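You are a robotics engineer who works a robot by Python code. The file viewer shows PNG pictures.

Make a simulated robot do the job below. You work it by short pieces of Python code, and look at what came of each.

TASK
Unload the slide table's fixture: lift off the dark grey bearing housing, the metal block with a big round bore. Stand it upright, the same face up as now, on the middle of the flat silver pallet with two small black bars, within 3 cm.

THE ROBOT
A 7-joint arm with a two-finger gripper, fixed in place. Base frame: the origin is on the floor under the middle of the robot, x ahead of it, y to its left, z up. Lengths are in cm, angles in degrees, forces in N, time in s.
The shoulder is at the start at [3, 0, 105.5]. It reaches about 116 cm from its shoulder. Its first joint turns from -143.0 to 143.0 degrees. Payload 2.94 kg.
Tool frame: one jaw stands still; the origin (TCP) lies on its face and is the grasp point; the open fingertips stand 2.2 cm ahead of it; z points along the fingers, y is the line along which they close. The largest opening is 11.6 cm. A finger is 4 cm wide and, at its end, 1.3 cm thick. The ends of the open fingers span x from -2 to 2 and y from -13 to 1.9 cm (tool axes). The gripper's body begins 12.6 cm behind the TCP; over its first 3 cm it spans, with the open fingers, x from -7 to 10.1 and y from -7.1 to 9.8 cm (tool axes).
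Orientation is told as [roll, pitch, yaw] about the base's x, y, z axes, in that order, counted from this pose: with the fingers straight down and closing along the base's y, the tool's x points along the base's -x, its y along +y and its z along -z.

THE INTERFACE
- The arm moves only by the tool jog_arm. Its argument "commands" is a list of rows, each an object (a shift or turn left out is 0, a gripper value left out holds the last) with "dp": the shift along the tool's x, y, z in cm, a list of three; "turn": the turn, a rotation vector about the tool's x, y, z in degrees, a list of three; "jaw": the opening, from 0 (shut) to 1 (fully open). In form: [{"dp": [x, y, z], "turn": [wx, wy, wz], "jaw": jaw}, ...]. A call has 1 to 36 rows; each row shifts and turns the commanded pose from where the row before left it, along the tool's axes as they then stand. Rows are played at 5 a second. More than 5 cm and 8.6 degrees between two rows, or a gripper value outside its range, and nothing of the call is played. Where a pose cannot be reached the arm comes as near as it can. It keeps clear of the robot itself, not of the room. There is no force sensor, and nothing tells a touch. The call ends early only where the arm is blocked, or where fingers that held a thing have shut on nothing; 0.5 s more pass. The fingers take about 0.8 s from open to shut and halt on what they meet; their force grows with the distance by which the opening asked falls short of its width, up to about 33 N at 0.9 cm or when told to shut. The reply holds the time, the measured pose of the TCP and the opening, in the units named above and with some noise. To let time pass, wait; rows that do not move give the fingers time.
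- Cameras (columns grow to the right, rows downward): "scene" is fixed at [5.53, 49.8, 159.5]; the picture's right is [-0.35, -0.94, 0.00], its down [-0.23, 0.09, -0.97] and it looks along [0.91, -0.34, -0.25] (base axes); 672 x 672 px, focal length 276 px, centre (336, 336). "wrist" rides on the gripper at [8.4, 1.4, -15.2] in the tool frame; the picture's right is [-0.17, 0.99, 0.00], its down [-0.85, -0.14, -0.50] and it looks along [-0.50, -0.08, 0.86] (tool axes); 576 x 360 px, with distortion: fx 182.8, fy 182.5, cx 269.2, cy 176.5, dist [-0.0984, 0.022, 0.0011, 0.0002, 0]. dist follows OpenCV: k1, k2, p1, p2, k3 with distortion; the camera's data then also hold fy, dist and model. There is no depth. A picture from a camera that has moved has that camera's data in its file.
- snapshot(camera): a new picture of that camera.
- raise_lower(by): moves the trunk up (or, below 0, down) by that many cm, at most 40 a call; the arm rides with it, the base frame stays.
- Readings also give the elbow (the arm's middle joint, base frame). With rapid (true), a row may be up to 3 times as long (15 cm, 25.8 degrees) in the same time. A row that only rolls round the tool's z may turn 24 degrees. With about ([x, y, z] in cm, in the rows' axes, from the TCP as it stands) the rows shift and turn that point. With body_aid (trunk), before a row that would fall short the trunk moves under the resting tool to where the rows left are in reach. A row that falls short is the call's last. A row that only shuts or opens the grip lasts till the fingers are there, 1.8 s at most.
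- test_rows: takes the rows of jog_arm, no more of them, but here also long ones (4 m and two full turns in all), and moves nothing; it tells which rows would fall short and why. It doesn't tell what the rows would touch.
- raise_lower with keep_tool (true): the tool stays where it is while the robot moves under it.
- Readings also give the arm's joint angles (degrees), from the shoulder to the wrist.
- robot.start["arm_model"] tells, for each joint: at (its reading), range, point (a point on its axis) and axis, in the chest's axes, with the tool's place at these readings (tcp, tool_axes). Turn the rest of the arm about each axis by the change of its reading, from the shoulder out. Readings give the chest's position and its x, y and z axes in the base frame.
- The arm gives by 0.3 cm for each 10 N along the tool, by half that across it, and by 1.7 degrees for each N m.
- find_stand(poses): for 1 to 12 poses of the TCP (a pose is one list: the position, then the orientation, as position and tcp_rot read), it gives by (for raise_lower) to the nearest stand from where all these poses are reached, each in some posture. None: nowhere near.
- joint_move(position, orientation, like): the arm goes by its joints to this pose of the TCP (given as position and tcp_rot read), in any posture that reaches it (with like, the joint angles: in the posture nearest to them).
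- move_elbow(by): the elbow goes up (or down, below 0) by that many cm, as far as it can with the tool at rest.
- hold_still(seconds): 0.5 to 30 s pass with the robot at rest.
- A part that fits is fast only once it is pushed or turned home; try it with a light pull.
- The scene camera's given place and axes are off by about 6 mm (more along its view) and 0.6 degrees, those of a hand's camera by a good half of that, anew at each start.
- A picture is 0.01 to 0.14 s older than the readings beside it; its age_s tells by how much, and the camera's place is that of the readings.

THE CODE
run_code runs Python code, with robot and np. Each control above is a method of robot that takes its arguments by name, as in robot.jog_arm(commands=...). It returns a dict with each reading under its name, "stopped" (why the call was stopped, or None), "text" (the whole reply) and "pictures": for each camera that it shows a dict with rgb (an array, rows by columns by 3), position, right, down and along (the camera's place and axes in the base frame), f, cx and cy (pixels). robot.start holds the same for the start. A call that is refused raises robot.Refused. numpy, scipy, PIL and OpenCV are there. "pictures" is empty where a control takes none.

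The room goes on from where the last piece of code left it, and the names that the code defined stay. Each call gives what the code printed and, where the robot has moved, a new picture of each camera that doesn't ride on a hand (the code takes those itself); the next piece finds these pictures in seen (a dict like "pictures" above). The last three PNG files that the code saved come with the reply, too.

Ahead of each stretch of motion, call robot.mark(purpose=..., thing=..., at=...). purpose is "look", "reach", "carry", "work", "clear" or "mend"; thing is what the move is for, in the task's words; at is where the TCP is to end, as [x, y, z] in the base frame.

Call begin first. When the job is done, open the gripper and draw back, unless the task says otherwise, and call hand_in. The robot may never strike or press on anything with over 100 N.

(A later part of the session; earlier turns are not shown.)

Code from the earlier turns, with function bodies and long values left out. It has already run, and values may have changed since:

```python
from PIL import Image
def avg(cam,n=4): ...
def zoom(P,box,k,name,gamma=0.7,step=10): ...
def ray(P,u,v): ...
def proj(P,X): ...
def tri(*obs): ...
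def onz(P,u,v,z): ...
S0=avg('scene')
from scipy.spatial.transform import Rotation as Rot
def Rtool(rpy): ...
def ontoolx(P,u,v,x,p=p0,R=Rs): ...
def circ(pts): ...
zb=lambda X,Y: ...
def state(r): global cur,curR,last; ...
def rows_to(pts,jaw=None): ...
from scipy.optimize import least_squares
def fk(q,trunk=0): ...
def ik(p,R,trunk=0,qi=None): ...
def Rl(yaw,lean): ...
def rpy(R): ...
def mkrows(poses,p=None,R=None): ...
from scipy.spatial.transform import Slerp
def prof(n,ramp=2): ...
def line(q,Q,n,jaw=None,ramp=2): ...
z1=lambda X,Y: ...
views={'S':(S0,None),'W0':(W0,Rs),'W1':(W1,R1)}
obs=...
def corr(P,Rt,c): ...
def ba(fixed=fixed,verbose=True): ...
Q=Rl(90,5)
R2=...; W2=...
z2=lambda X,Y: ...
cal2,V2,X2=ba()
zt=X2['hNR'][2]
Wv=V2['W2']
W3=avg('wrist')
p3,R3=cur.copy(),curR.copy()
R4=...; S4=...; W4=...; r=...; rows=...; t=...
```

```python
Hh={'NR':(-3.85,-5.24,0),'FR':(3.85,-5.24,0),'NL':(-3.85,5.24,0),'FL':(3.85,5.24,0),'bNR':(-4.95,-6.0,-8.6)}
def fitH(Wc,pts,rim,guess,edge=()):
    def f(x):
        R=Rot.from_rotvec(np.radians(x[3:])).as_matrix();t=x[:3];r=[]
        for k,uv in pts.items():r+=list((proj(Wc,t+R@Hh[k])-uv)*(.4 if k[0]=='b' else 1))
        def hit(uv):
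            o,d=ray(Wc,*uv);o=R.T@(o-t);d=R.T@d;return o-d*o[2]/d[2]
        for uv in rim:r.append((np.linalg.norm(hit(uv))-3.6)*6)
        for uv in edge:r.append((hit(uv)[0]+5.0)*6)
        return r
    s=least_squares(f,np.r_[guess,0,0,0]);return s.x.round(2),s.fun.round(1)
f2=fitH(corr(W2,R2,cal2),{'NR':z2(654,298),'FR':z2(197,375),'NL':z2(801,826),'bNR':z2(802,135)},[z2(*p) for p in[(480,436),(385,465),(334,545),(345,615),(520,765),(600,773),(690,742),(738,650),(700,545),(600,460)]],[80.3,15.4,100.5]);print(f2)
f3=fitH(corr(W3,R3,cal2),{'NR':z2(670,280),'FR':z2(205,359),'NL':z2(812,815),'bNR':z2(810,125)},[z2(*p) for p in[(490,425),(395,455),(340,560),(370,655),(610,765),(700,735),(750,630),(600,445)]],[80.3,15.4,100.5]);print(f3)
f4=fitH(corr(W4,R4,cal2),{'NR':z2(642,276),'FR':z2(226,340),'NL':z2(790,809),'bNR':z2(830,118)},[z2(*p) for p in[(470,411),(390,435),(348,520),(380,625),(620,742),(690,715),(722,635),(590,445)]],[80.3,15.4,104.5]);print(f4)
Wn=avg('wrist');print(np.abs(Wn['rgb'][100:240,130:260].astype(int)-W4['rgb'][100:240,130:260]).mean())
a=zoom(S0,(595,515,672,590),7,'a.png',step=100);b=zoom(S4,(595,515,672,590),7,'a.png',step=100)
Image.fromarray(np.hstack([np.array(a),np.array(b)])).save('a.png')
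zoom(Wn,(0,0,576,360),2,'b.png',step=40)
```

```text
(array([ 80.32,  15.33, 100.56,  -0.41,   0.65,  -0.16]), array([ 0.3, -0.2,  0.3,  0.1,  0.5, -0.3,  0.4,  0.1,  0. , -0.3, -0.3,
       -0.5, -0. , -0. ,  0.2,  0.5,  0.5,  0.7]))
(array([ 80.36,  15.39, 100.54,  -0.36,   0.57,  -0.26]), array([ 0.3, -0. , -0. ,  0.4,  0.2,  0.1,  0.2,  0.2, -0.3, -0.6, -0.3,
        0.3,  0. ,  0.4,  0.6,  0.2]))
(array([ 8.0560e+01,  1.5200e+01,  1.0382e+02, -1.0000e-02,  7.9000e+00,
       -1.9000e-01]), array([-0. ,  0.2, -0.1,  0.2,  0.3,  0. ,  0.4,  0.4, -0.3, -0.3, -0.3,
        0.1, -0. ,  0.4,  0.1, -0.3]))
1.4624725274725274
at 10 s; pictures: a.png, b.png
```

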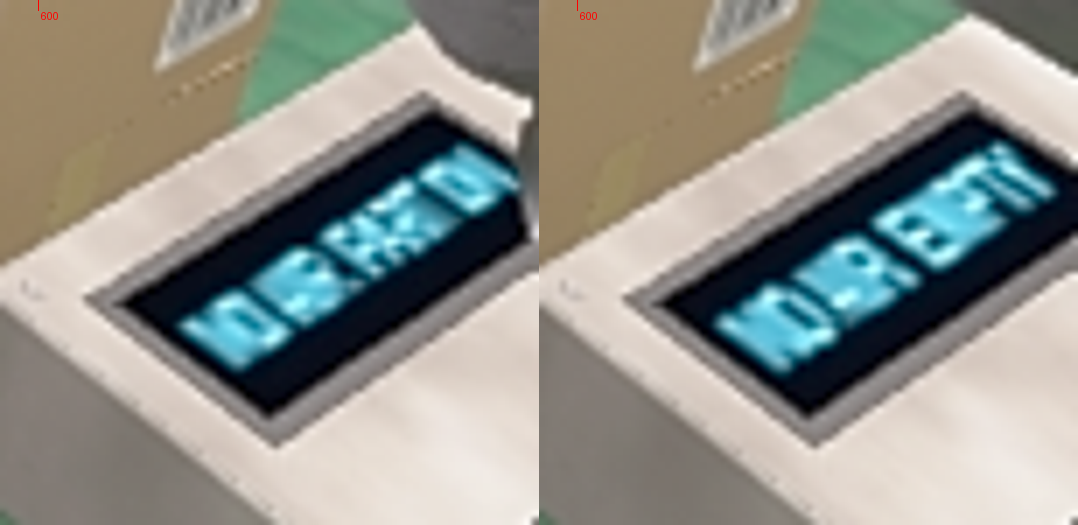

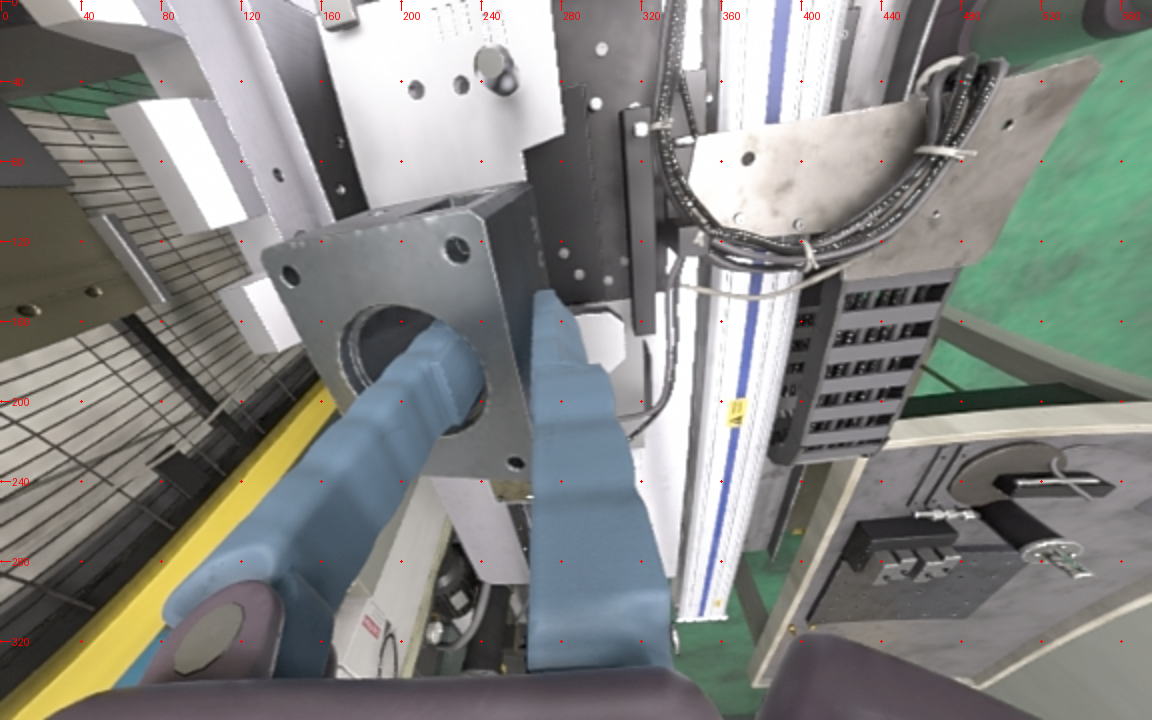

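```python
from scipy.interpolate import PchipInterpolator
H=f4[0][:3];hT=curR.T@(H-cur)
wp=np.array([H,(80.0,14.8,106.8),(78.8,11,108.6),(77.4,2,108.8),(77.1,-8,107.6),(77.1,-14.8,103.5),(77.1,-16.35,98.5),(77.1,-16.35,95.0)])
sl=np.r_[0,np.cumsum(np.linalg.norm(np.diff(wp,axis=0),axis=1))];sp=PchipInterpolator(sl,wp)
poses=[]
for s in prof(26,4):
    a=7.6*min(1,s/.45);Q=Rot.from_euler('y',-a,degrees=True).as_matrix()@curR
    poses.append((sp(s*sl[-1])-Q@hT,Q))
rows=mkrows(poses);t=robot.test_rows(commands=rows)['text'];print(t,poses[-1][0])
if 'every row' in t:
    robot.mark(purpose='carry',thing='dark grey bearing housing',at=poses[-1][0].round(1).tolist())
    r=robot.jog_arm(commands=rows);state(r);print(r['text'])
    W5=avg('wrist');S5=avg('scene');p5,R5=cur.copy(),curR.copy()
    zoom(W5,(0,0,576,360),2,'a.png',step=40,gamma=1)
    zoom(W5,(100,70,360,290),5,'b.png')
    zoom(S5,(375,405,495,515),8,'c.png')
```

```text
every row is in reach [ 71.57183219 -16.12        92.42625553]
clock: 16.5
position: [72.0, -16.09, 92.45]
tcp_rot: [-12.3, -0.3, 89.9]
finger_gap: 2.45
joint angles: [3.7, 25.1, 8.6, 12.7, 0.6, 13.8, -111.2]
elbow: [48.69, -11.33, 137.45]
joints allow a turn about the tool's z of: [290.0, -80.0]
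trunk travel left (down, up): [-35.3, 13.7]
chest position: [0.42, -0.1, 125.82]
chest axes: [[1.0, 0.0, -0.0038], [0.0, 1.0, 0.001], [0.0038, -0.001, 1.0]]
at 16 s; pictures: scene, a.png, b.png, c.png
```

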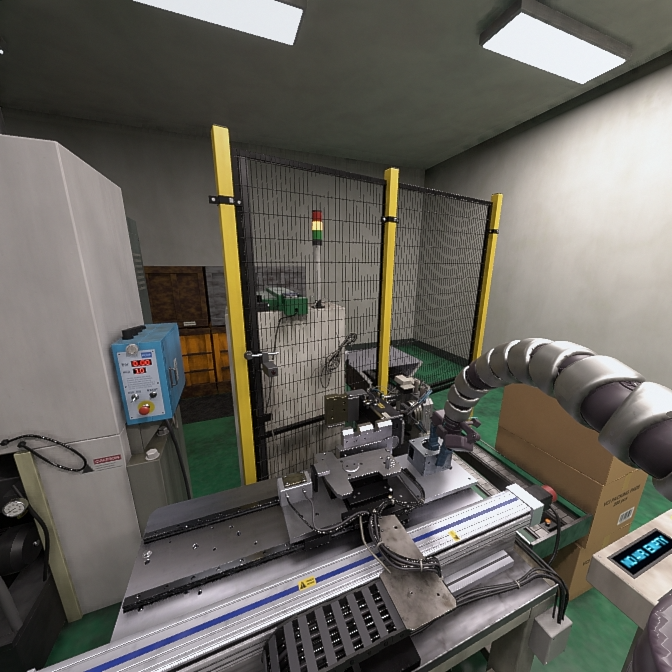

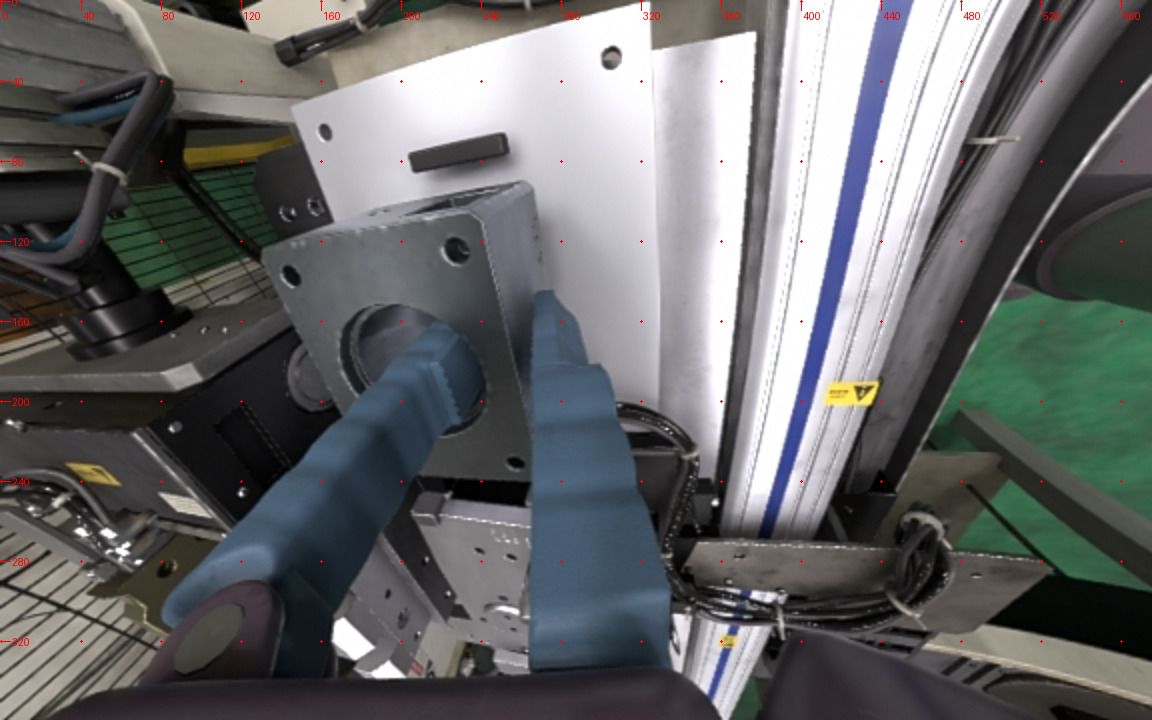

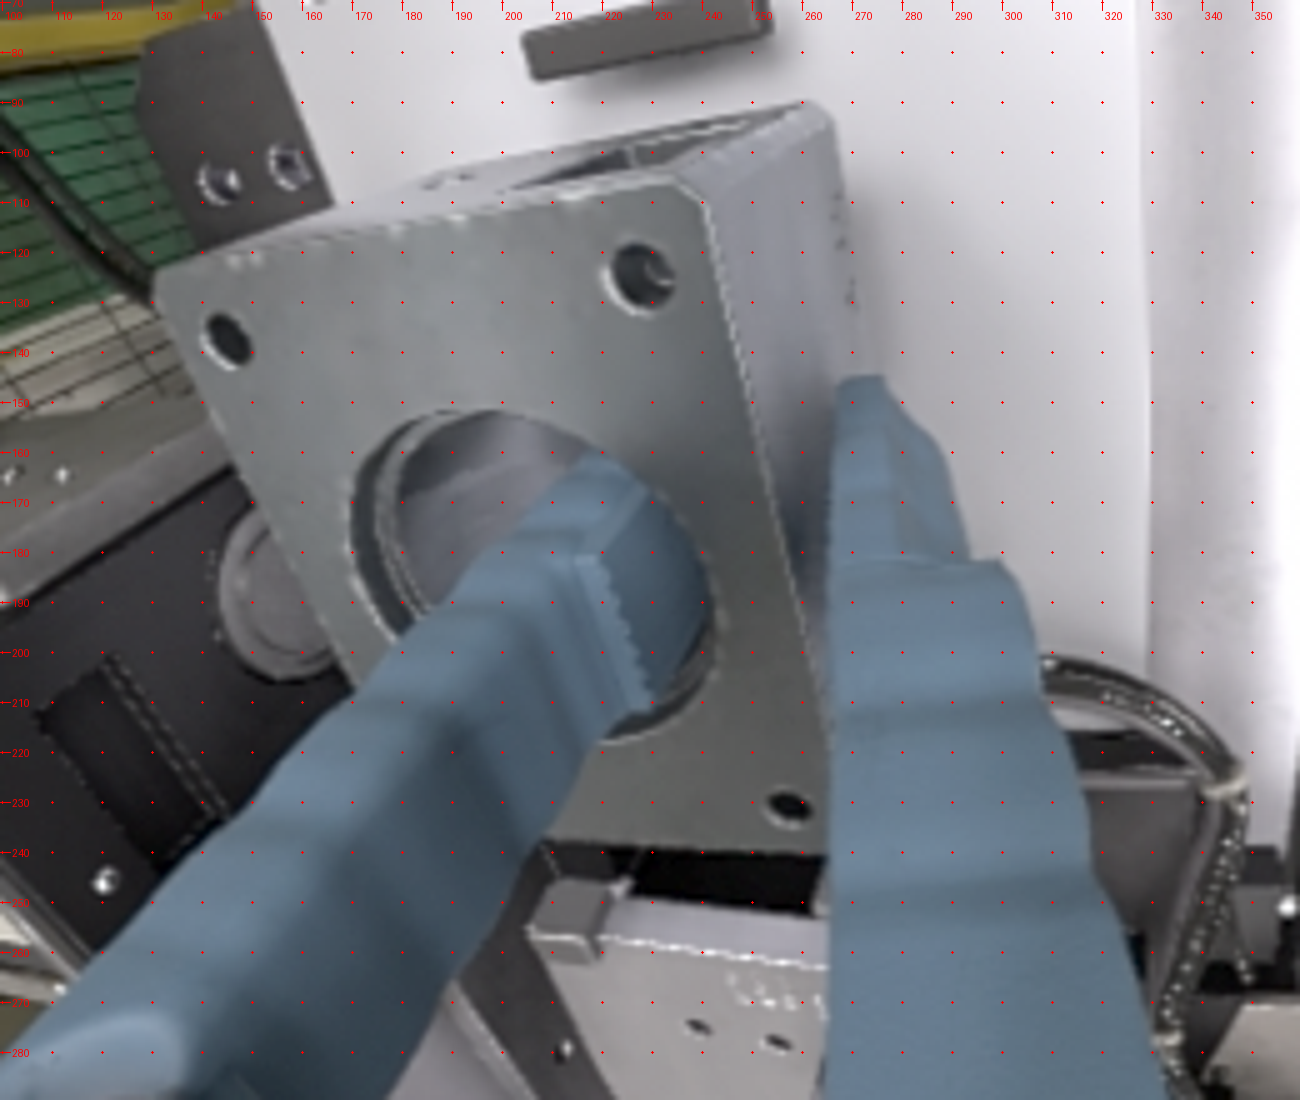

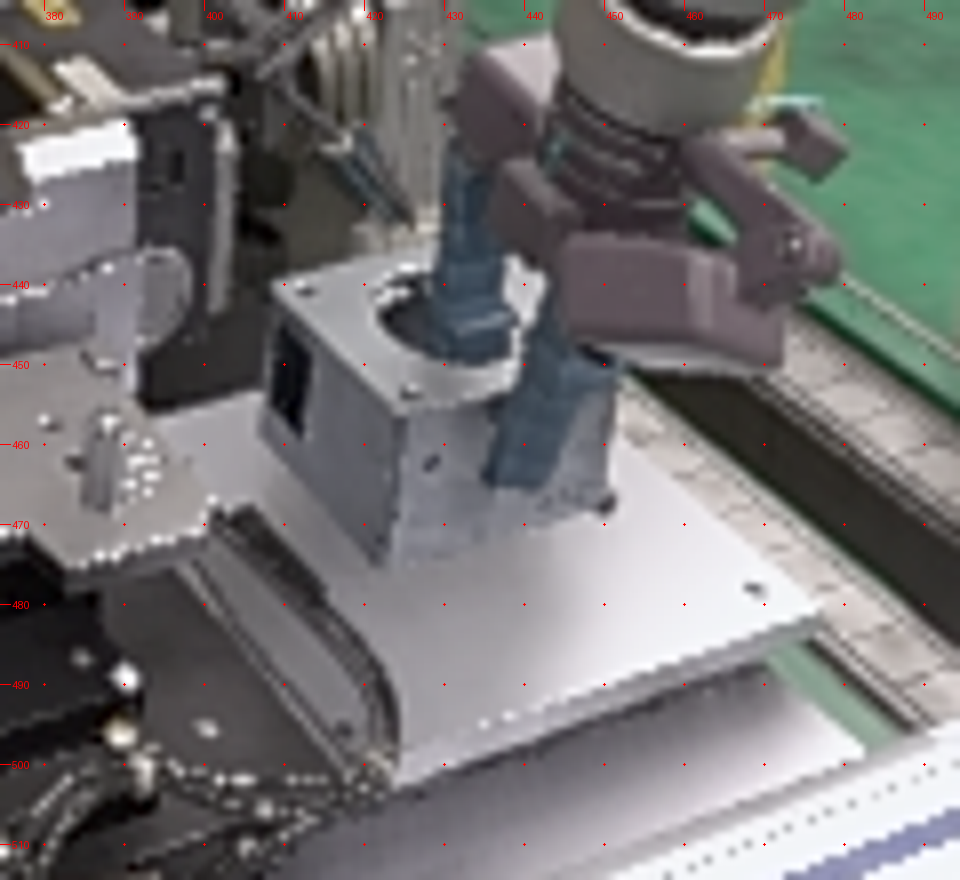

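```python
za=lambda X,Y:(X/2-.5,Y/2-.5)
views['W5']=(W5,R5)
obs['pNR']['W5']=za(611.5,57.5);obs['pFR']['W5']=za(324.5,131.5);obs['pcFR']['W5']=za(291,105);obs['pcNR']['W5']=za(651,1);obs['barR']['W5']=za(457,149.5)
cal2,V2,X2=ba()
f5=fitH(V2['W5'],{'NR':z2(640,278),'FR':z2(227,340),'NL':z2(790,809),'bNR':z2(833,120)},[z2(*p) for p in[(470,410),(390,435),(349,520),(380,623),(620,741),(690,715),(721,635),(590,445)]],[77,-16,95]);print(f5)
zp=X2['pNR'][2]
print('bar +y',[onz(V2['W0'],*p,zp+.9) for p in[(237.8,172.5),(243,171.5),(242.2,191),(246.3,190.7)]])
print('bar -y',[onz(V2['W5'],*za(*p),zp+.9) for p in[(409,153),(503,132),(506,151),(413,172)]])
print('pallet',[onz(V2['W0'],*p,zp) for p in [(155,156.7),(186,218.3),(258.7,209.3),(250,139)]],(X2['pFR']+X2['pNL'])/2)
Rh=Rot.from_rotvec(np.radians(f5[0][3:])).as_matrix()
print([proj(V2['S'],f5[0][:3]+Rh@np.array(p)).round(1) for p in[Hh['NL'],Hh['FL'],(-4.9,6.3,-8.6),(4.9,6.3,-8.6)]])
```

```text
[-0.57 -0.07  0.47 -0.11 -0.28 -0.35 -0.36 -0.15  0.5   0.09 -0.03 -0.04] [array([ 0.3, -0.6]), array([0.5, 0.9]), array([ 0.2, -0.1])]
hNL [ 76.48  20.66 100.57] {'S': [-0.4, -0.3], 'W0': [-0.1, -0.4], 'W2': [-0.0, -0.1]}
hNR [ 76.55  10.21 100.54] {'S': [-0.2, -0.1], 'W0': [0.1, -0.2], 'W1': [1.4, -0.3], 'W2': [-0.6, 0.1]}
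hFL [ 84.34  20.7  100.56] {'S': [-0.3, 0.1], 'W0': [-0.2, -0.1]}
hFR [ 84.23  10.19 100.52] {'S': [0.3, -0.1], 'W0': [0.1, -0.4], 'W1': [0.4, -0.2], 'W2': [-0.4, 0.2]}
s1 [72.59 17.42 86.88] {'S': [0.1, 0.1], 'W0': [-0.1, -0.0], 'W1': [0.6, -0.2], 'W2': [-0.6, 0.2]}
s3 [73.59 15.42 86.88] {'W0': [-0.2, -0.2], 'W1': [0.7, -0.1], 'S': [0.0, -0.1], 'W2': [-0.6, 0.2]}
ph [72.23 30.4  85.33] {'W0': [-0.3, 0.2], 'W1': [0.2, 0.2], 'S': [-0.1, 0.1]}
ball [67.35  7.37 88.2 ] {'W0': [0.2, 0.1], 'S': [-0.0, 0.2], 'W1': [0.0, -0.1]}
tanhole [59.08 10.38 86.04] {'W0': [-0.4, 0.2], 'S': [-0.0, 0.1], 'W1': [0.1, 0.3]}
pNR [ 68.2  -27.67  83.5 ] {'S': [0.3, -0.2], 'W0': [0.6, -0.1], 'W5': [0.0, -0.1]}
pFR [ 86.42 -27.7   83.5 ] {'S': [-0.0, -0.3], 'W0': [0.7, 0.3], 'W5': [0.2, -0.2]}
pNL [68.21 -4.67 83.49] {'S': [0.3, 0.1], 'W0': [0.2, 0.1]}
pcNR [ 66.16 -29.61  83.48] {'S': [-0.4, 0.1], 'W0': [-0.5, 0.5], 'W5': [0.1, 0.0]}
pcFR [ 88.31 -29.67  83.49] {'S': [-0.2, 0.3], 'W0': [-0.2, -0.2], 'W5': [-0.1, 0.1]}
barR [ 77.34 -24.81  84.12] {'S': [0.1, 0.0], 'W0': [0.1, 0.3], 'W5': [0.1, -0.0]}
bNL [75.71 21.7  91.98] {'S': [0.2, 0.3], 'W0': [0.1, 0.2]}
bNR [75.28  9.4  91.98] {'S': [-0.2, -0.2], 'W0': [-0.1, -0.2]}
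tNL [ 75.57  21.87 100.54] {'S': [-0.1, -0.5], 'W0': [-0.0, -0.2]}
tNR [ 75.41   8.93 100.55] {'S': [0.3, -0.1], 'W0': [-0.7, -0.1], 'W1': [-0.0, 0.4]}
(array([ 77.39, -16.16,  94.94,   0.21,  -0.98,   0.14]), array([ 0.1,  0.1, -0. ,  0.2,  0.2,  0. ,  0.3,  0.2, -0.1, -0.2, -0.3,
        0.2, -0.1,  0.5,  0.1, -0.1]))
bar +y [array([74.15, -8.08, 84.4 ]), array([74.08, -6.63, 84.4 ]), array([80.2 , -8.36, 84.4 ]), array([80.29, -7.18, 84.4 ])]
bar -y [array([ 80.33, -25.19,  84.4 ]), array([ 74.3 , -25.19,  84.4 ]), array([ 74.33, -24.21,  84.4 ]), array([ 80.43, -24.12,  84.4 ])]
pallet [array([ 66.05, -29.4 ,  83.5 ]), array([ 88.41, -29.64,  83.5 ]), array([88.34, -5.25, 83.5 ]), array([65.88, -2.98, 83.5 ])] [ 77.31190631 -16.1812968   83.49718015]
[array([425.3, 453.3]), array([412.3, 440.7]), array([422.6, 476.1]), array([406.6, 458.6])]
at 16 s; pictures: none, as the robot has not moved
```

```python
H=f5[0][:3];hT=curR.T@(H-cur)
Q=Rot.from_euler('y',0.8,degrees=True).as_matrix()@curR
goal=np.array([77.25,-16.2,91.8])-Q@hT
robot.mark(purpose='carry',thing='dark grey bearing housing',at=goal.round(1).tolist())
sl=Slerp([0,1],Rot.from_matrix([curR,Q]))
rows=mkrows([(cur+(goal-cur)*s,sl(s).as_matrix()) for s in(.15,.38,.6,.76,.87,.95,1)])
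r=robot.jog_arm(commands=rows);state(r);print(goal,r['text'])
W6=avg('wrist');S6=avg('scene');p6,R6=cur.copy(),curR.copy()
zoom(W6,(0,0,576,360),2,'a.png',step=40,gamma=1)
zoom(W6,(100,70,360,290),5,'b.png')
zoom(S6,(375,405,495,515),8,'c.png')
print([proj(V2['S'],np.array([77.25,-16.2,92.1])+np.array(p)).round(1) for p in[Hh['NL'],Hh['FL'],(-4.9,6.3,-8.6),(4.9,6.3,-8.6)]])
```

```text
[ 71.82575957 -16.13        89.38549887] clock: 18.0
position: [71.84, -16.14, 89.69]
tcp_rot: [-12.0, -0.1, 90.0]
finger_gap: 2.45
joint angles: [3.7, 26.4, 8.4, 12.1, 1.7, 13.6, -111.7]
elbow: [49.29, -11.13, 135.46]
joints allow a turn about the tool's z of: [290.0, -80.0]
trunk travel left (down, up): [-35.3, 13.7]
chest position: [0.43, -0.13, 125.89]
chest axes: [[1.0, 0.0, -0.0028], [0.0, 1.0, 0.0007], [0.0028, -0.0007, 1.0]]
[array([425. , 460.2]), array([412.1, 447.5]), array([422.6, 483. ]), array([406.7, 465.4])]
at 18 s; pictures: scene, a.png, b.png, c.png
```

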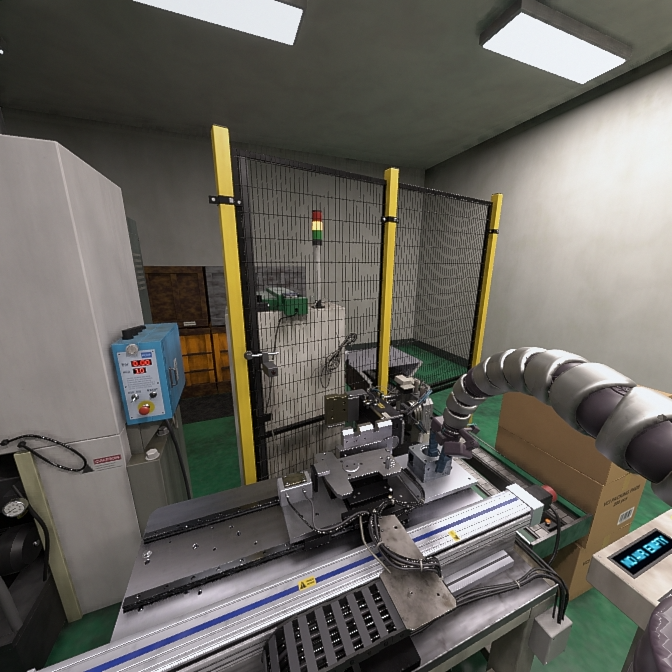

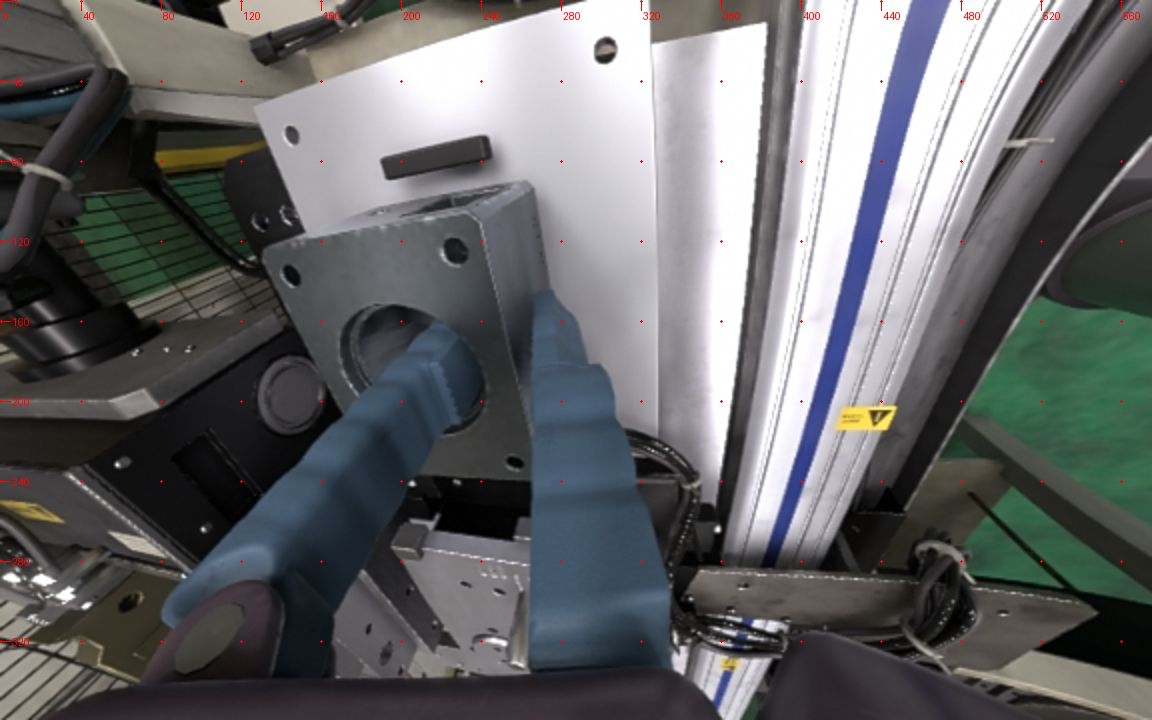

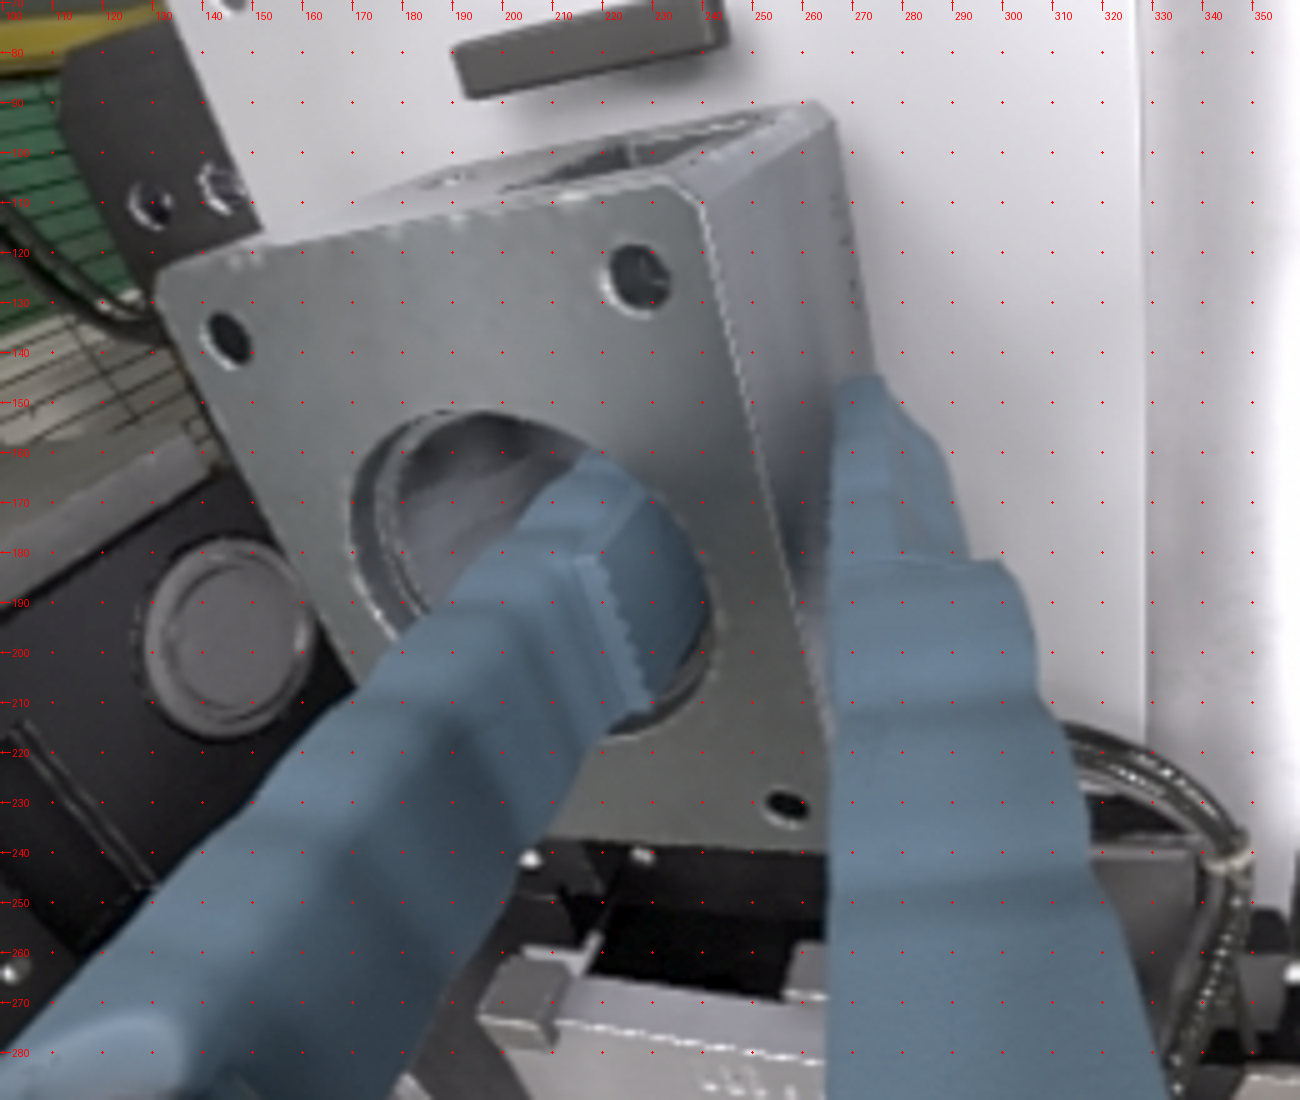

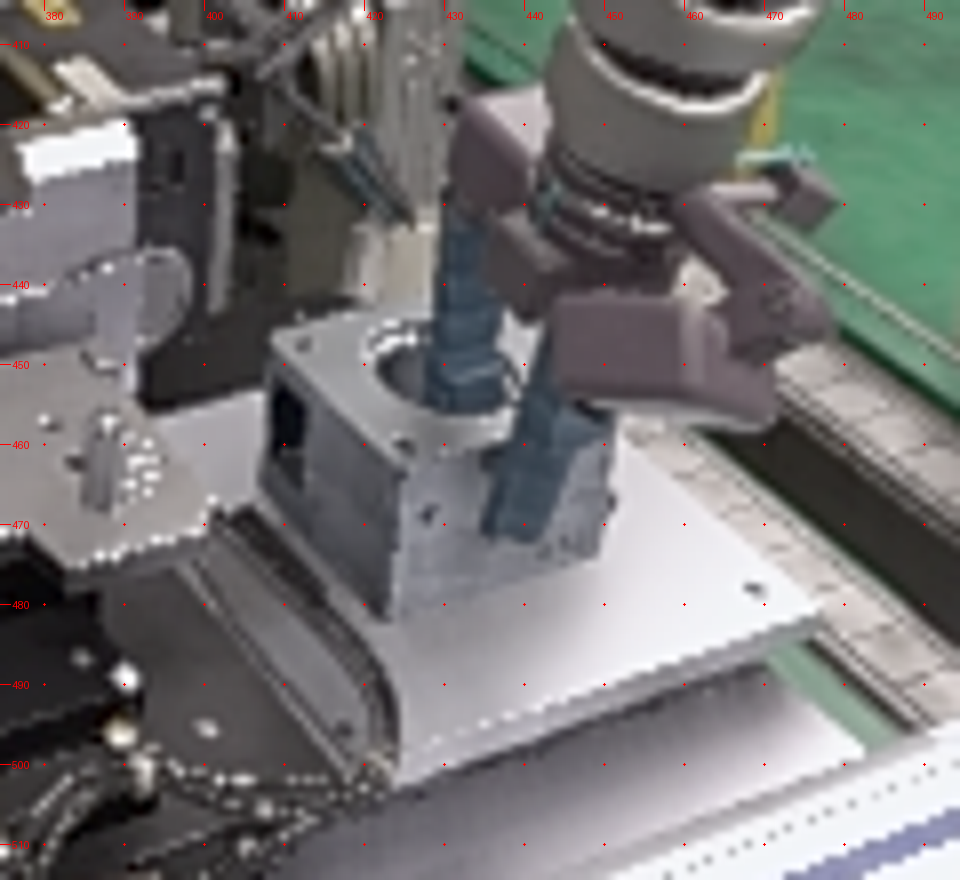

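```python
end=cur+[-6,0,16]
robot.mark(purpose='clear',thing='dark grey bearing housing',at=end.round(1).tolist())
rows=[{'jaw':.37}]+mkrows([(cur+d,curR) for d in([-.4,0,.4],[-.5,0,1.6],[-.5,0,3.4],[-.5,0,5.6],[-.8,0,8],[-2,0,10.6],[-3.7,0,13],[-5.2,0,15],[-6,0,16])])
t=robot.test_rows(commands=rows)['text'];print(t)
if 'every row' in t:
    r=robot.jog_arm(commands=rows);state(r);print(r['text'])
    W7=avg('wrist');S7=avg('scene');p7,R7=cur.copy(),curR.copy()
    zoom(W7,(0,0,576,360),2,'a.png',step=40,gamma=1)
    zoom(W7,(160,30,320,170),8,'b.png')
    zoom(S7,(300,380,500,520),6,'c.png')
```

```text
every row is in reach
clock: 21.5
position: [66.04, -16.09, 105.25]
tcp_rot: [-11.8, -0.2, 90.0]
finger_gap: 4.24
joint angles: [8.4, 17.6, 7.1, 18.3, -6.4, 14.1, -106.3]
elbow: [43.02, -12.54, 150.49]
joints allow a turn about the tool's z of: [280.0, -60.0]
trunk travel left (down, up): [-35.3, 13.7]
chest position: [0.24, -0.18, 125.96]
chest axes: [[1.0, 0.0, -0.0021], [0.0, 1.0, 0.0007], [0.0021, -0.0007, 1.0]]
at 22 s; pictures: scene, a.png, b.png, c.png
```

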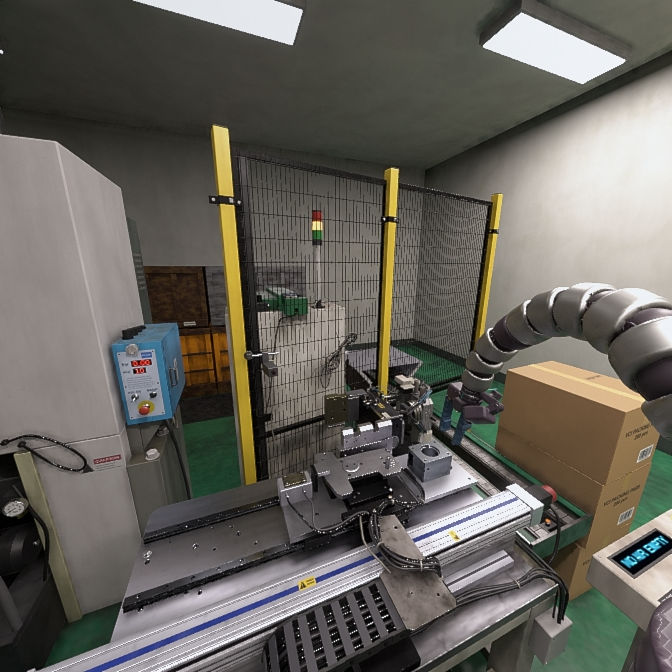

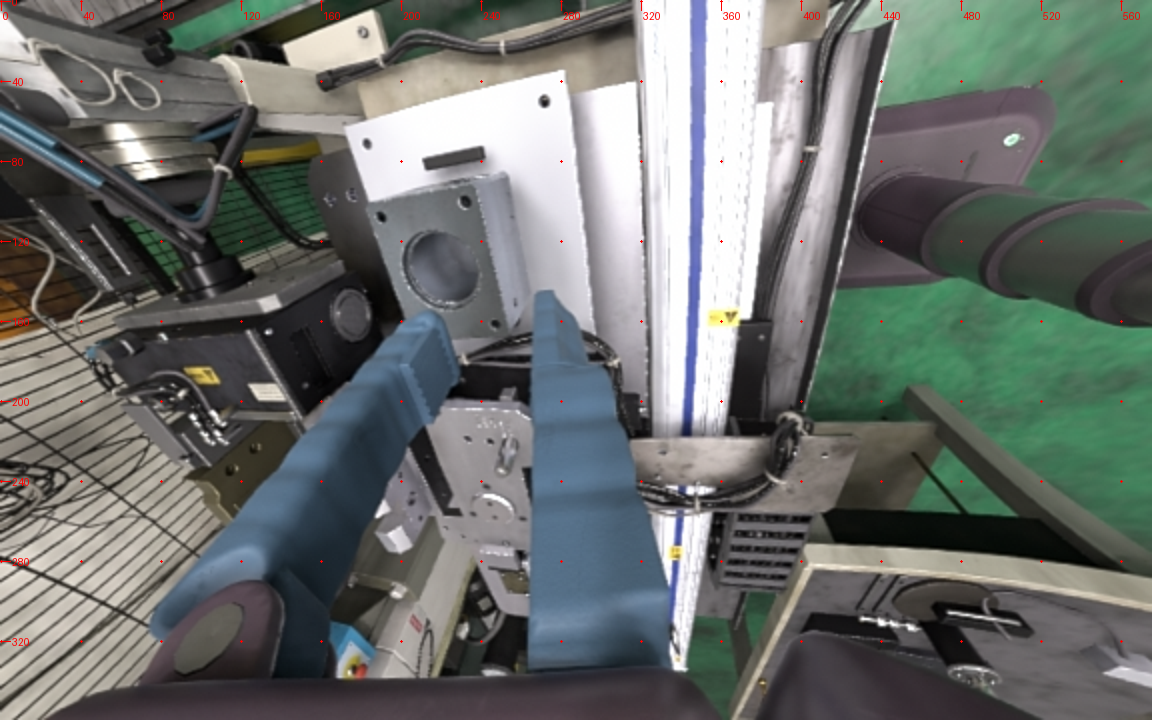

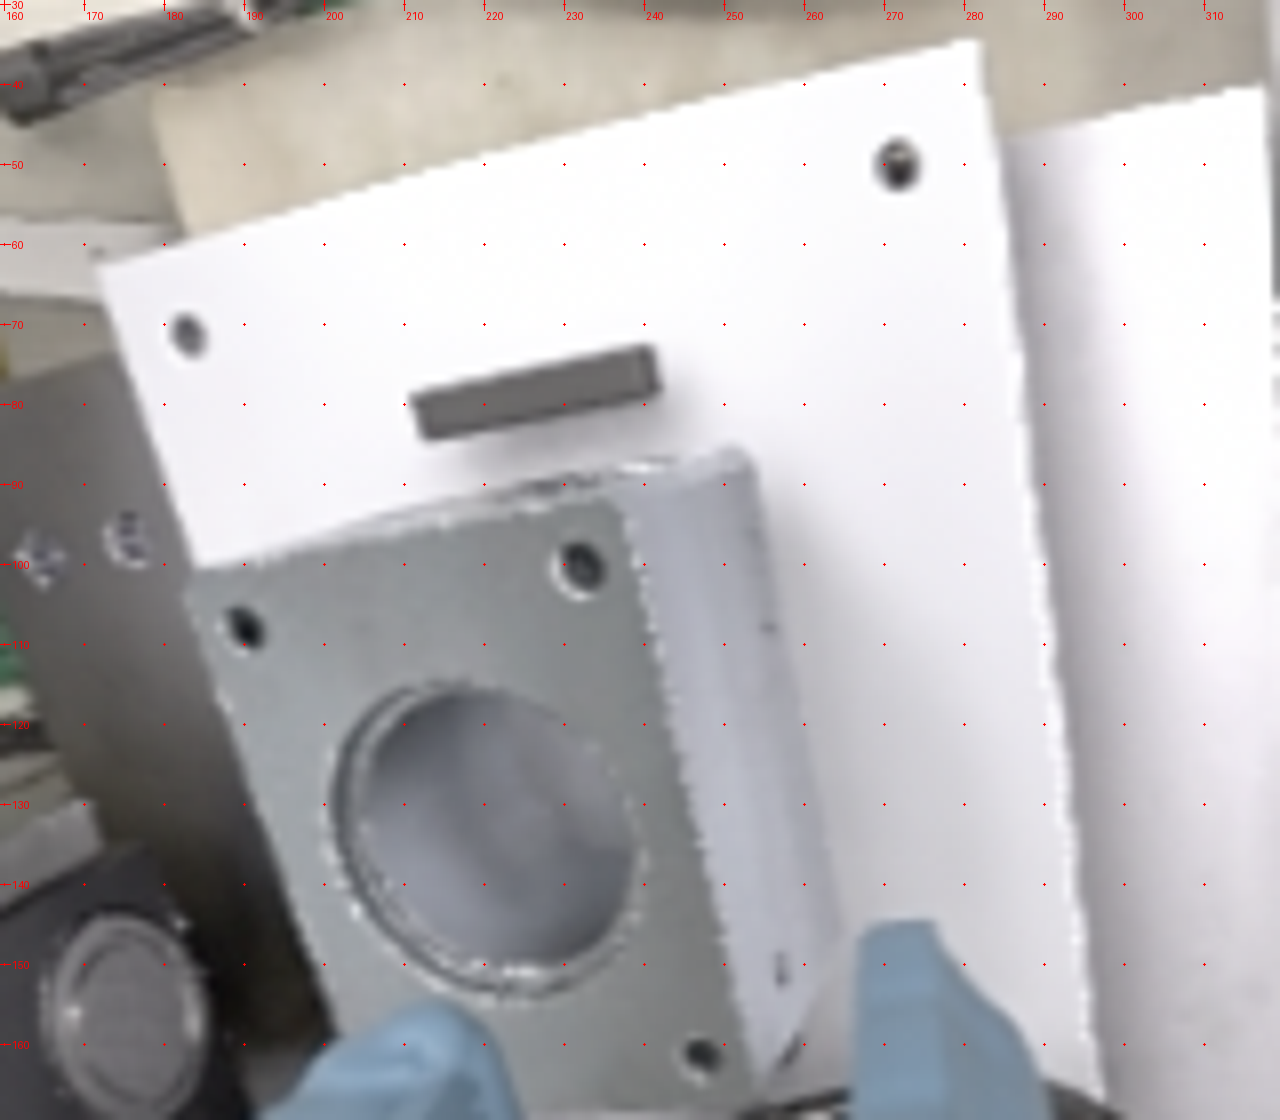

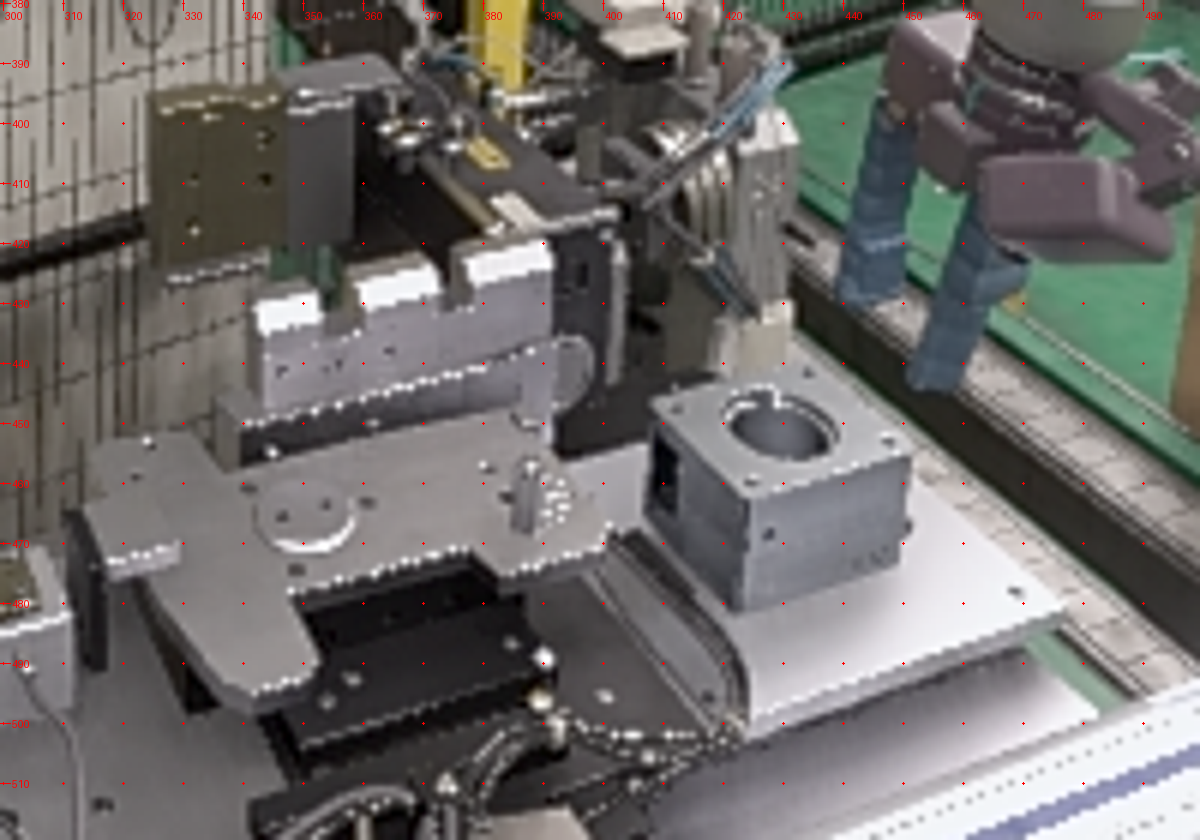

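```python
z7=lambda X,Y:(160+X/8-.5,30+Y/8-.5);zc=lambda X,Y:(300+X/6-.5,380+Y/6-.5)
Wc=corr(W7,R7,cal2)
hs=[tri((Wc,*z7(*a)),(V2['S'],*zc(*b))) for a,b in[((581,568),(888,441)),((246,629),(808,372)),((701,1057),(752,481))]]
print(hs,'centre',(hs[1][0]+hs[2][0])/2,'pallet middle',(X2['pFR']+X2['pNL'])/2)
print('pallet holes now',onz(Wc,*z7(898,165),zp),onz(Wc,*z7(188,335),zp))
```

```text
[(array([ 73.82, -21.56,  91.93]), [0.03, 0.03]), (array([ 81.3 , -21.59,  92.04]), [0.1, 0.1]), (array([ 73.79, -11.16,  92.01]), [0.04, 0.04])] centre [ 77.545 -16.375  92.025] pallet middle [ 77.31190631 -16.1812968   83.49718015]
pallet holes now [ 68.3  -27.82  83.5 ] [ 86.44 -27.84  83.5 ]
at 22 s; pictures: none, as the robot has not moved
```

Request:
hand_in()

```text
Handed in.
```

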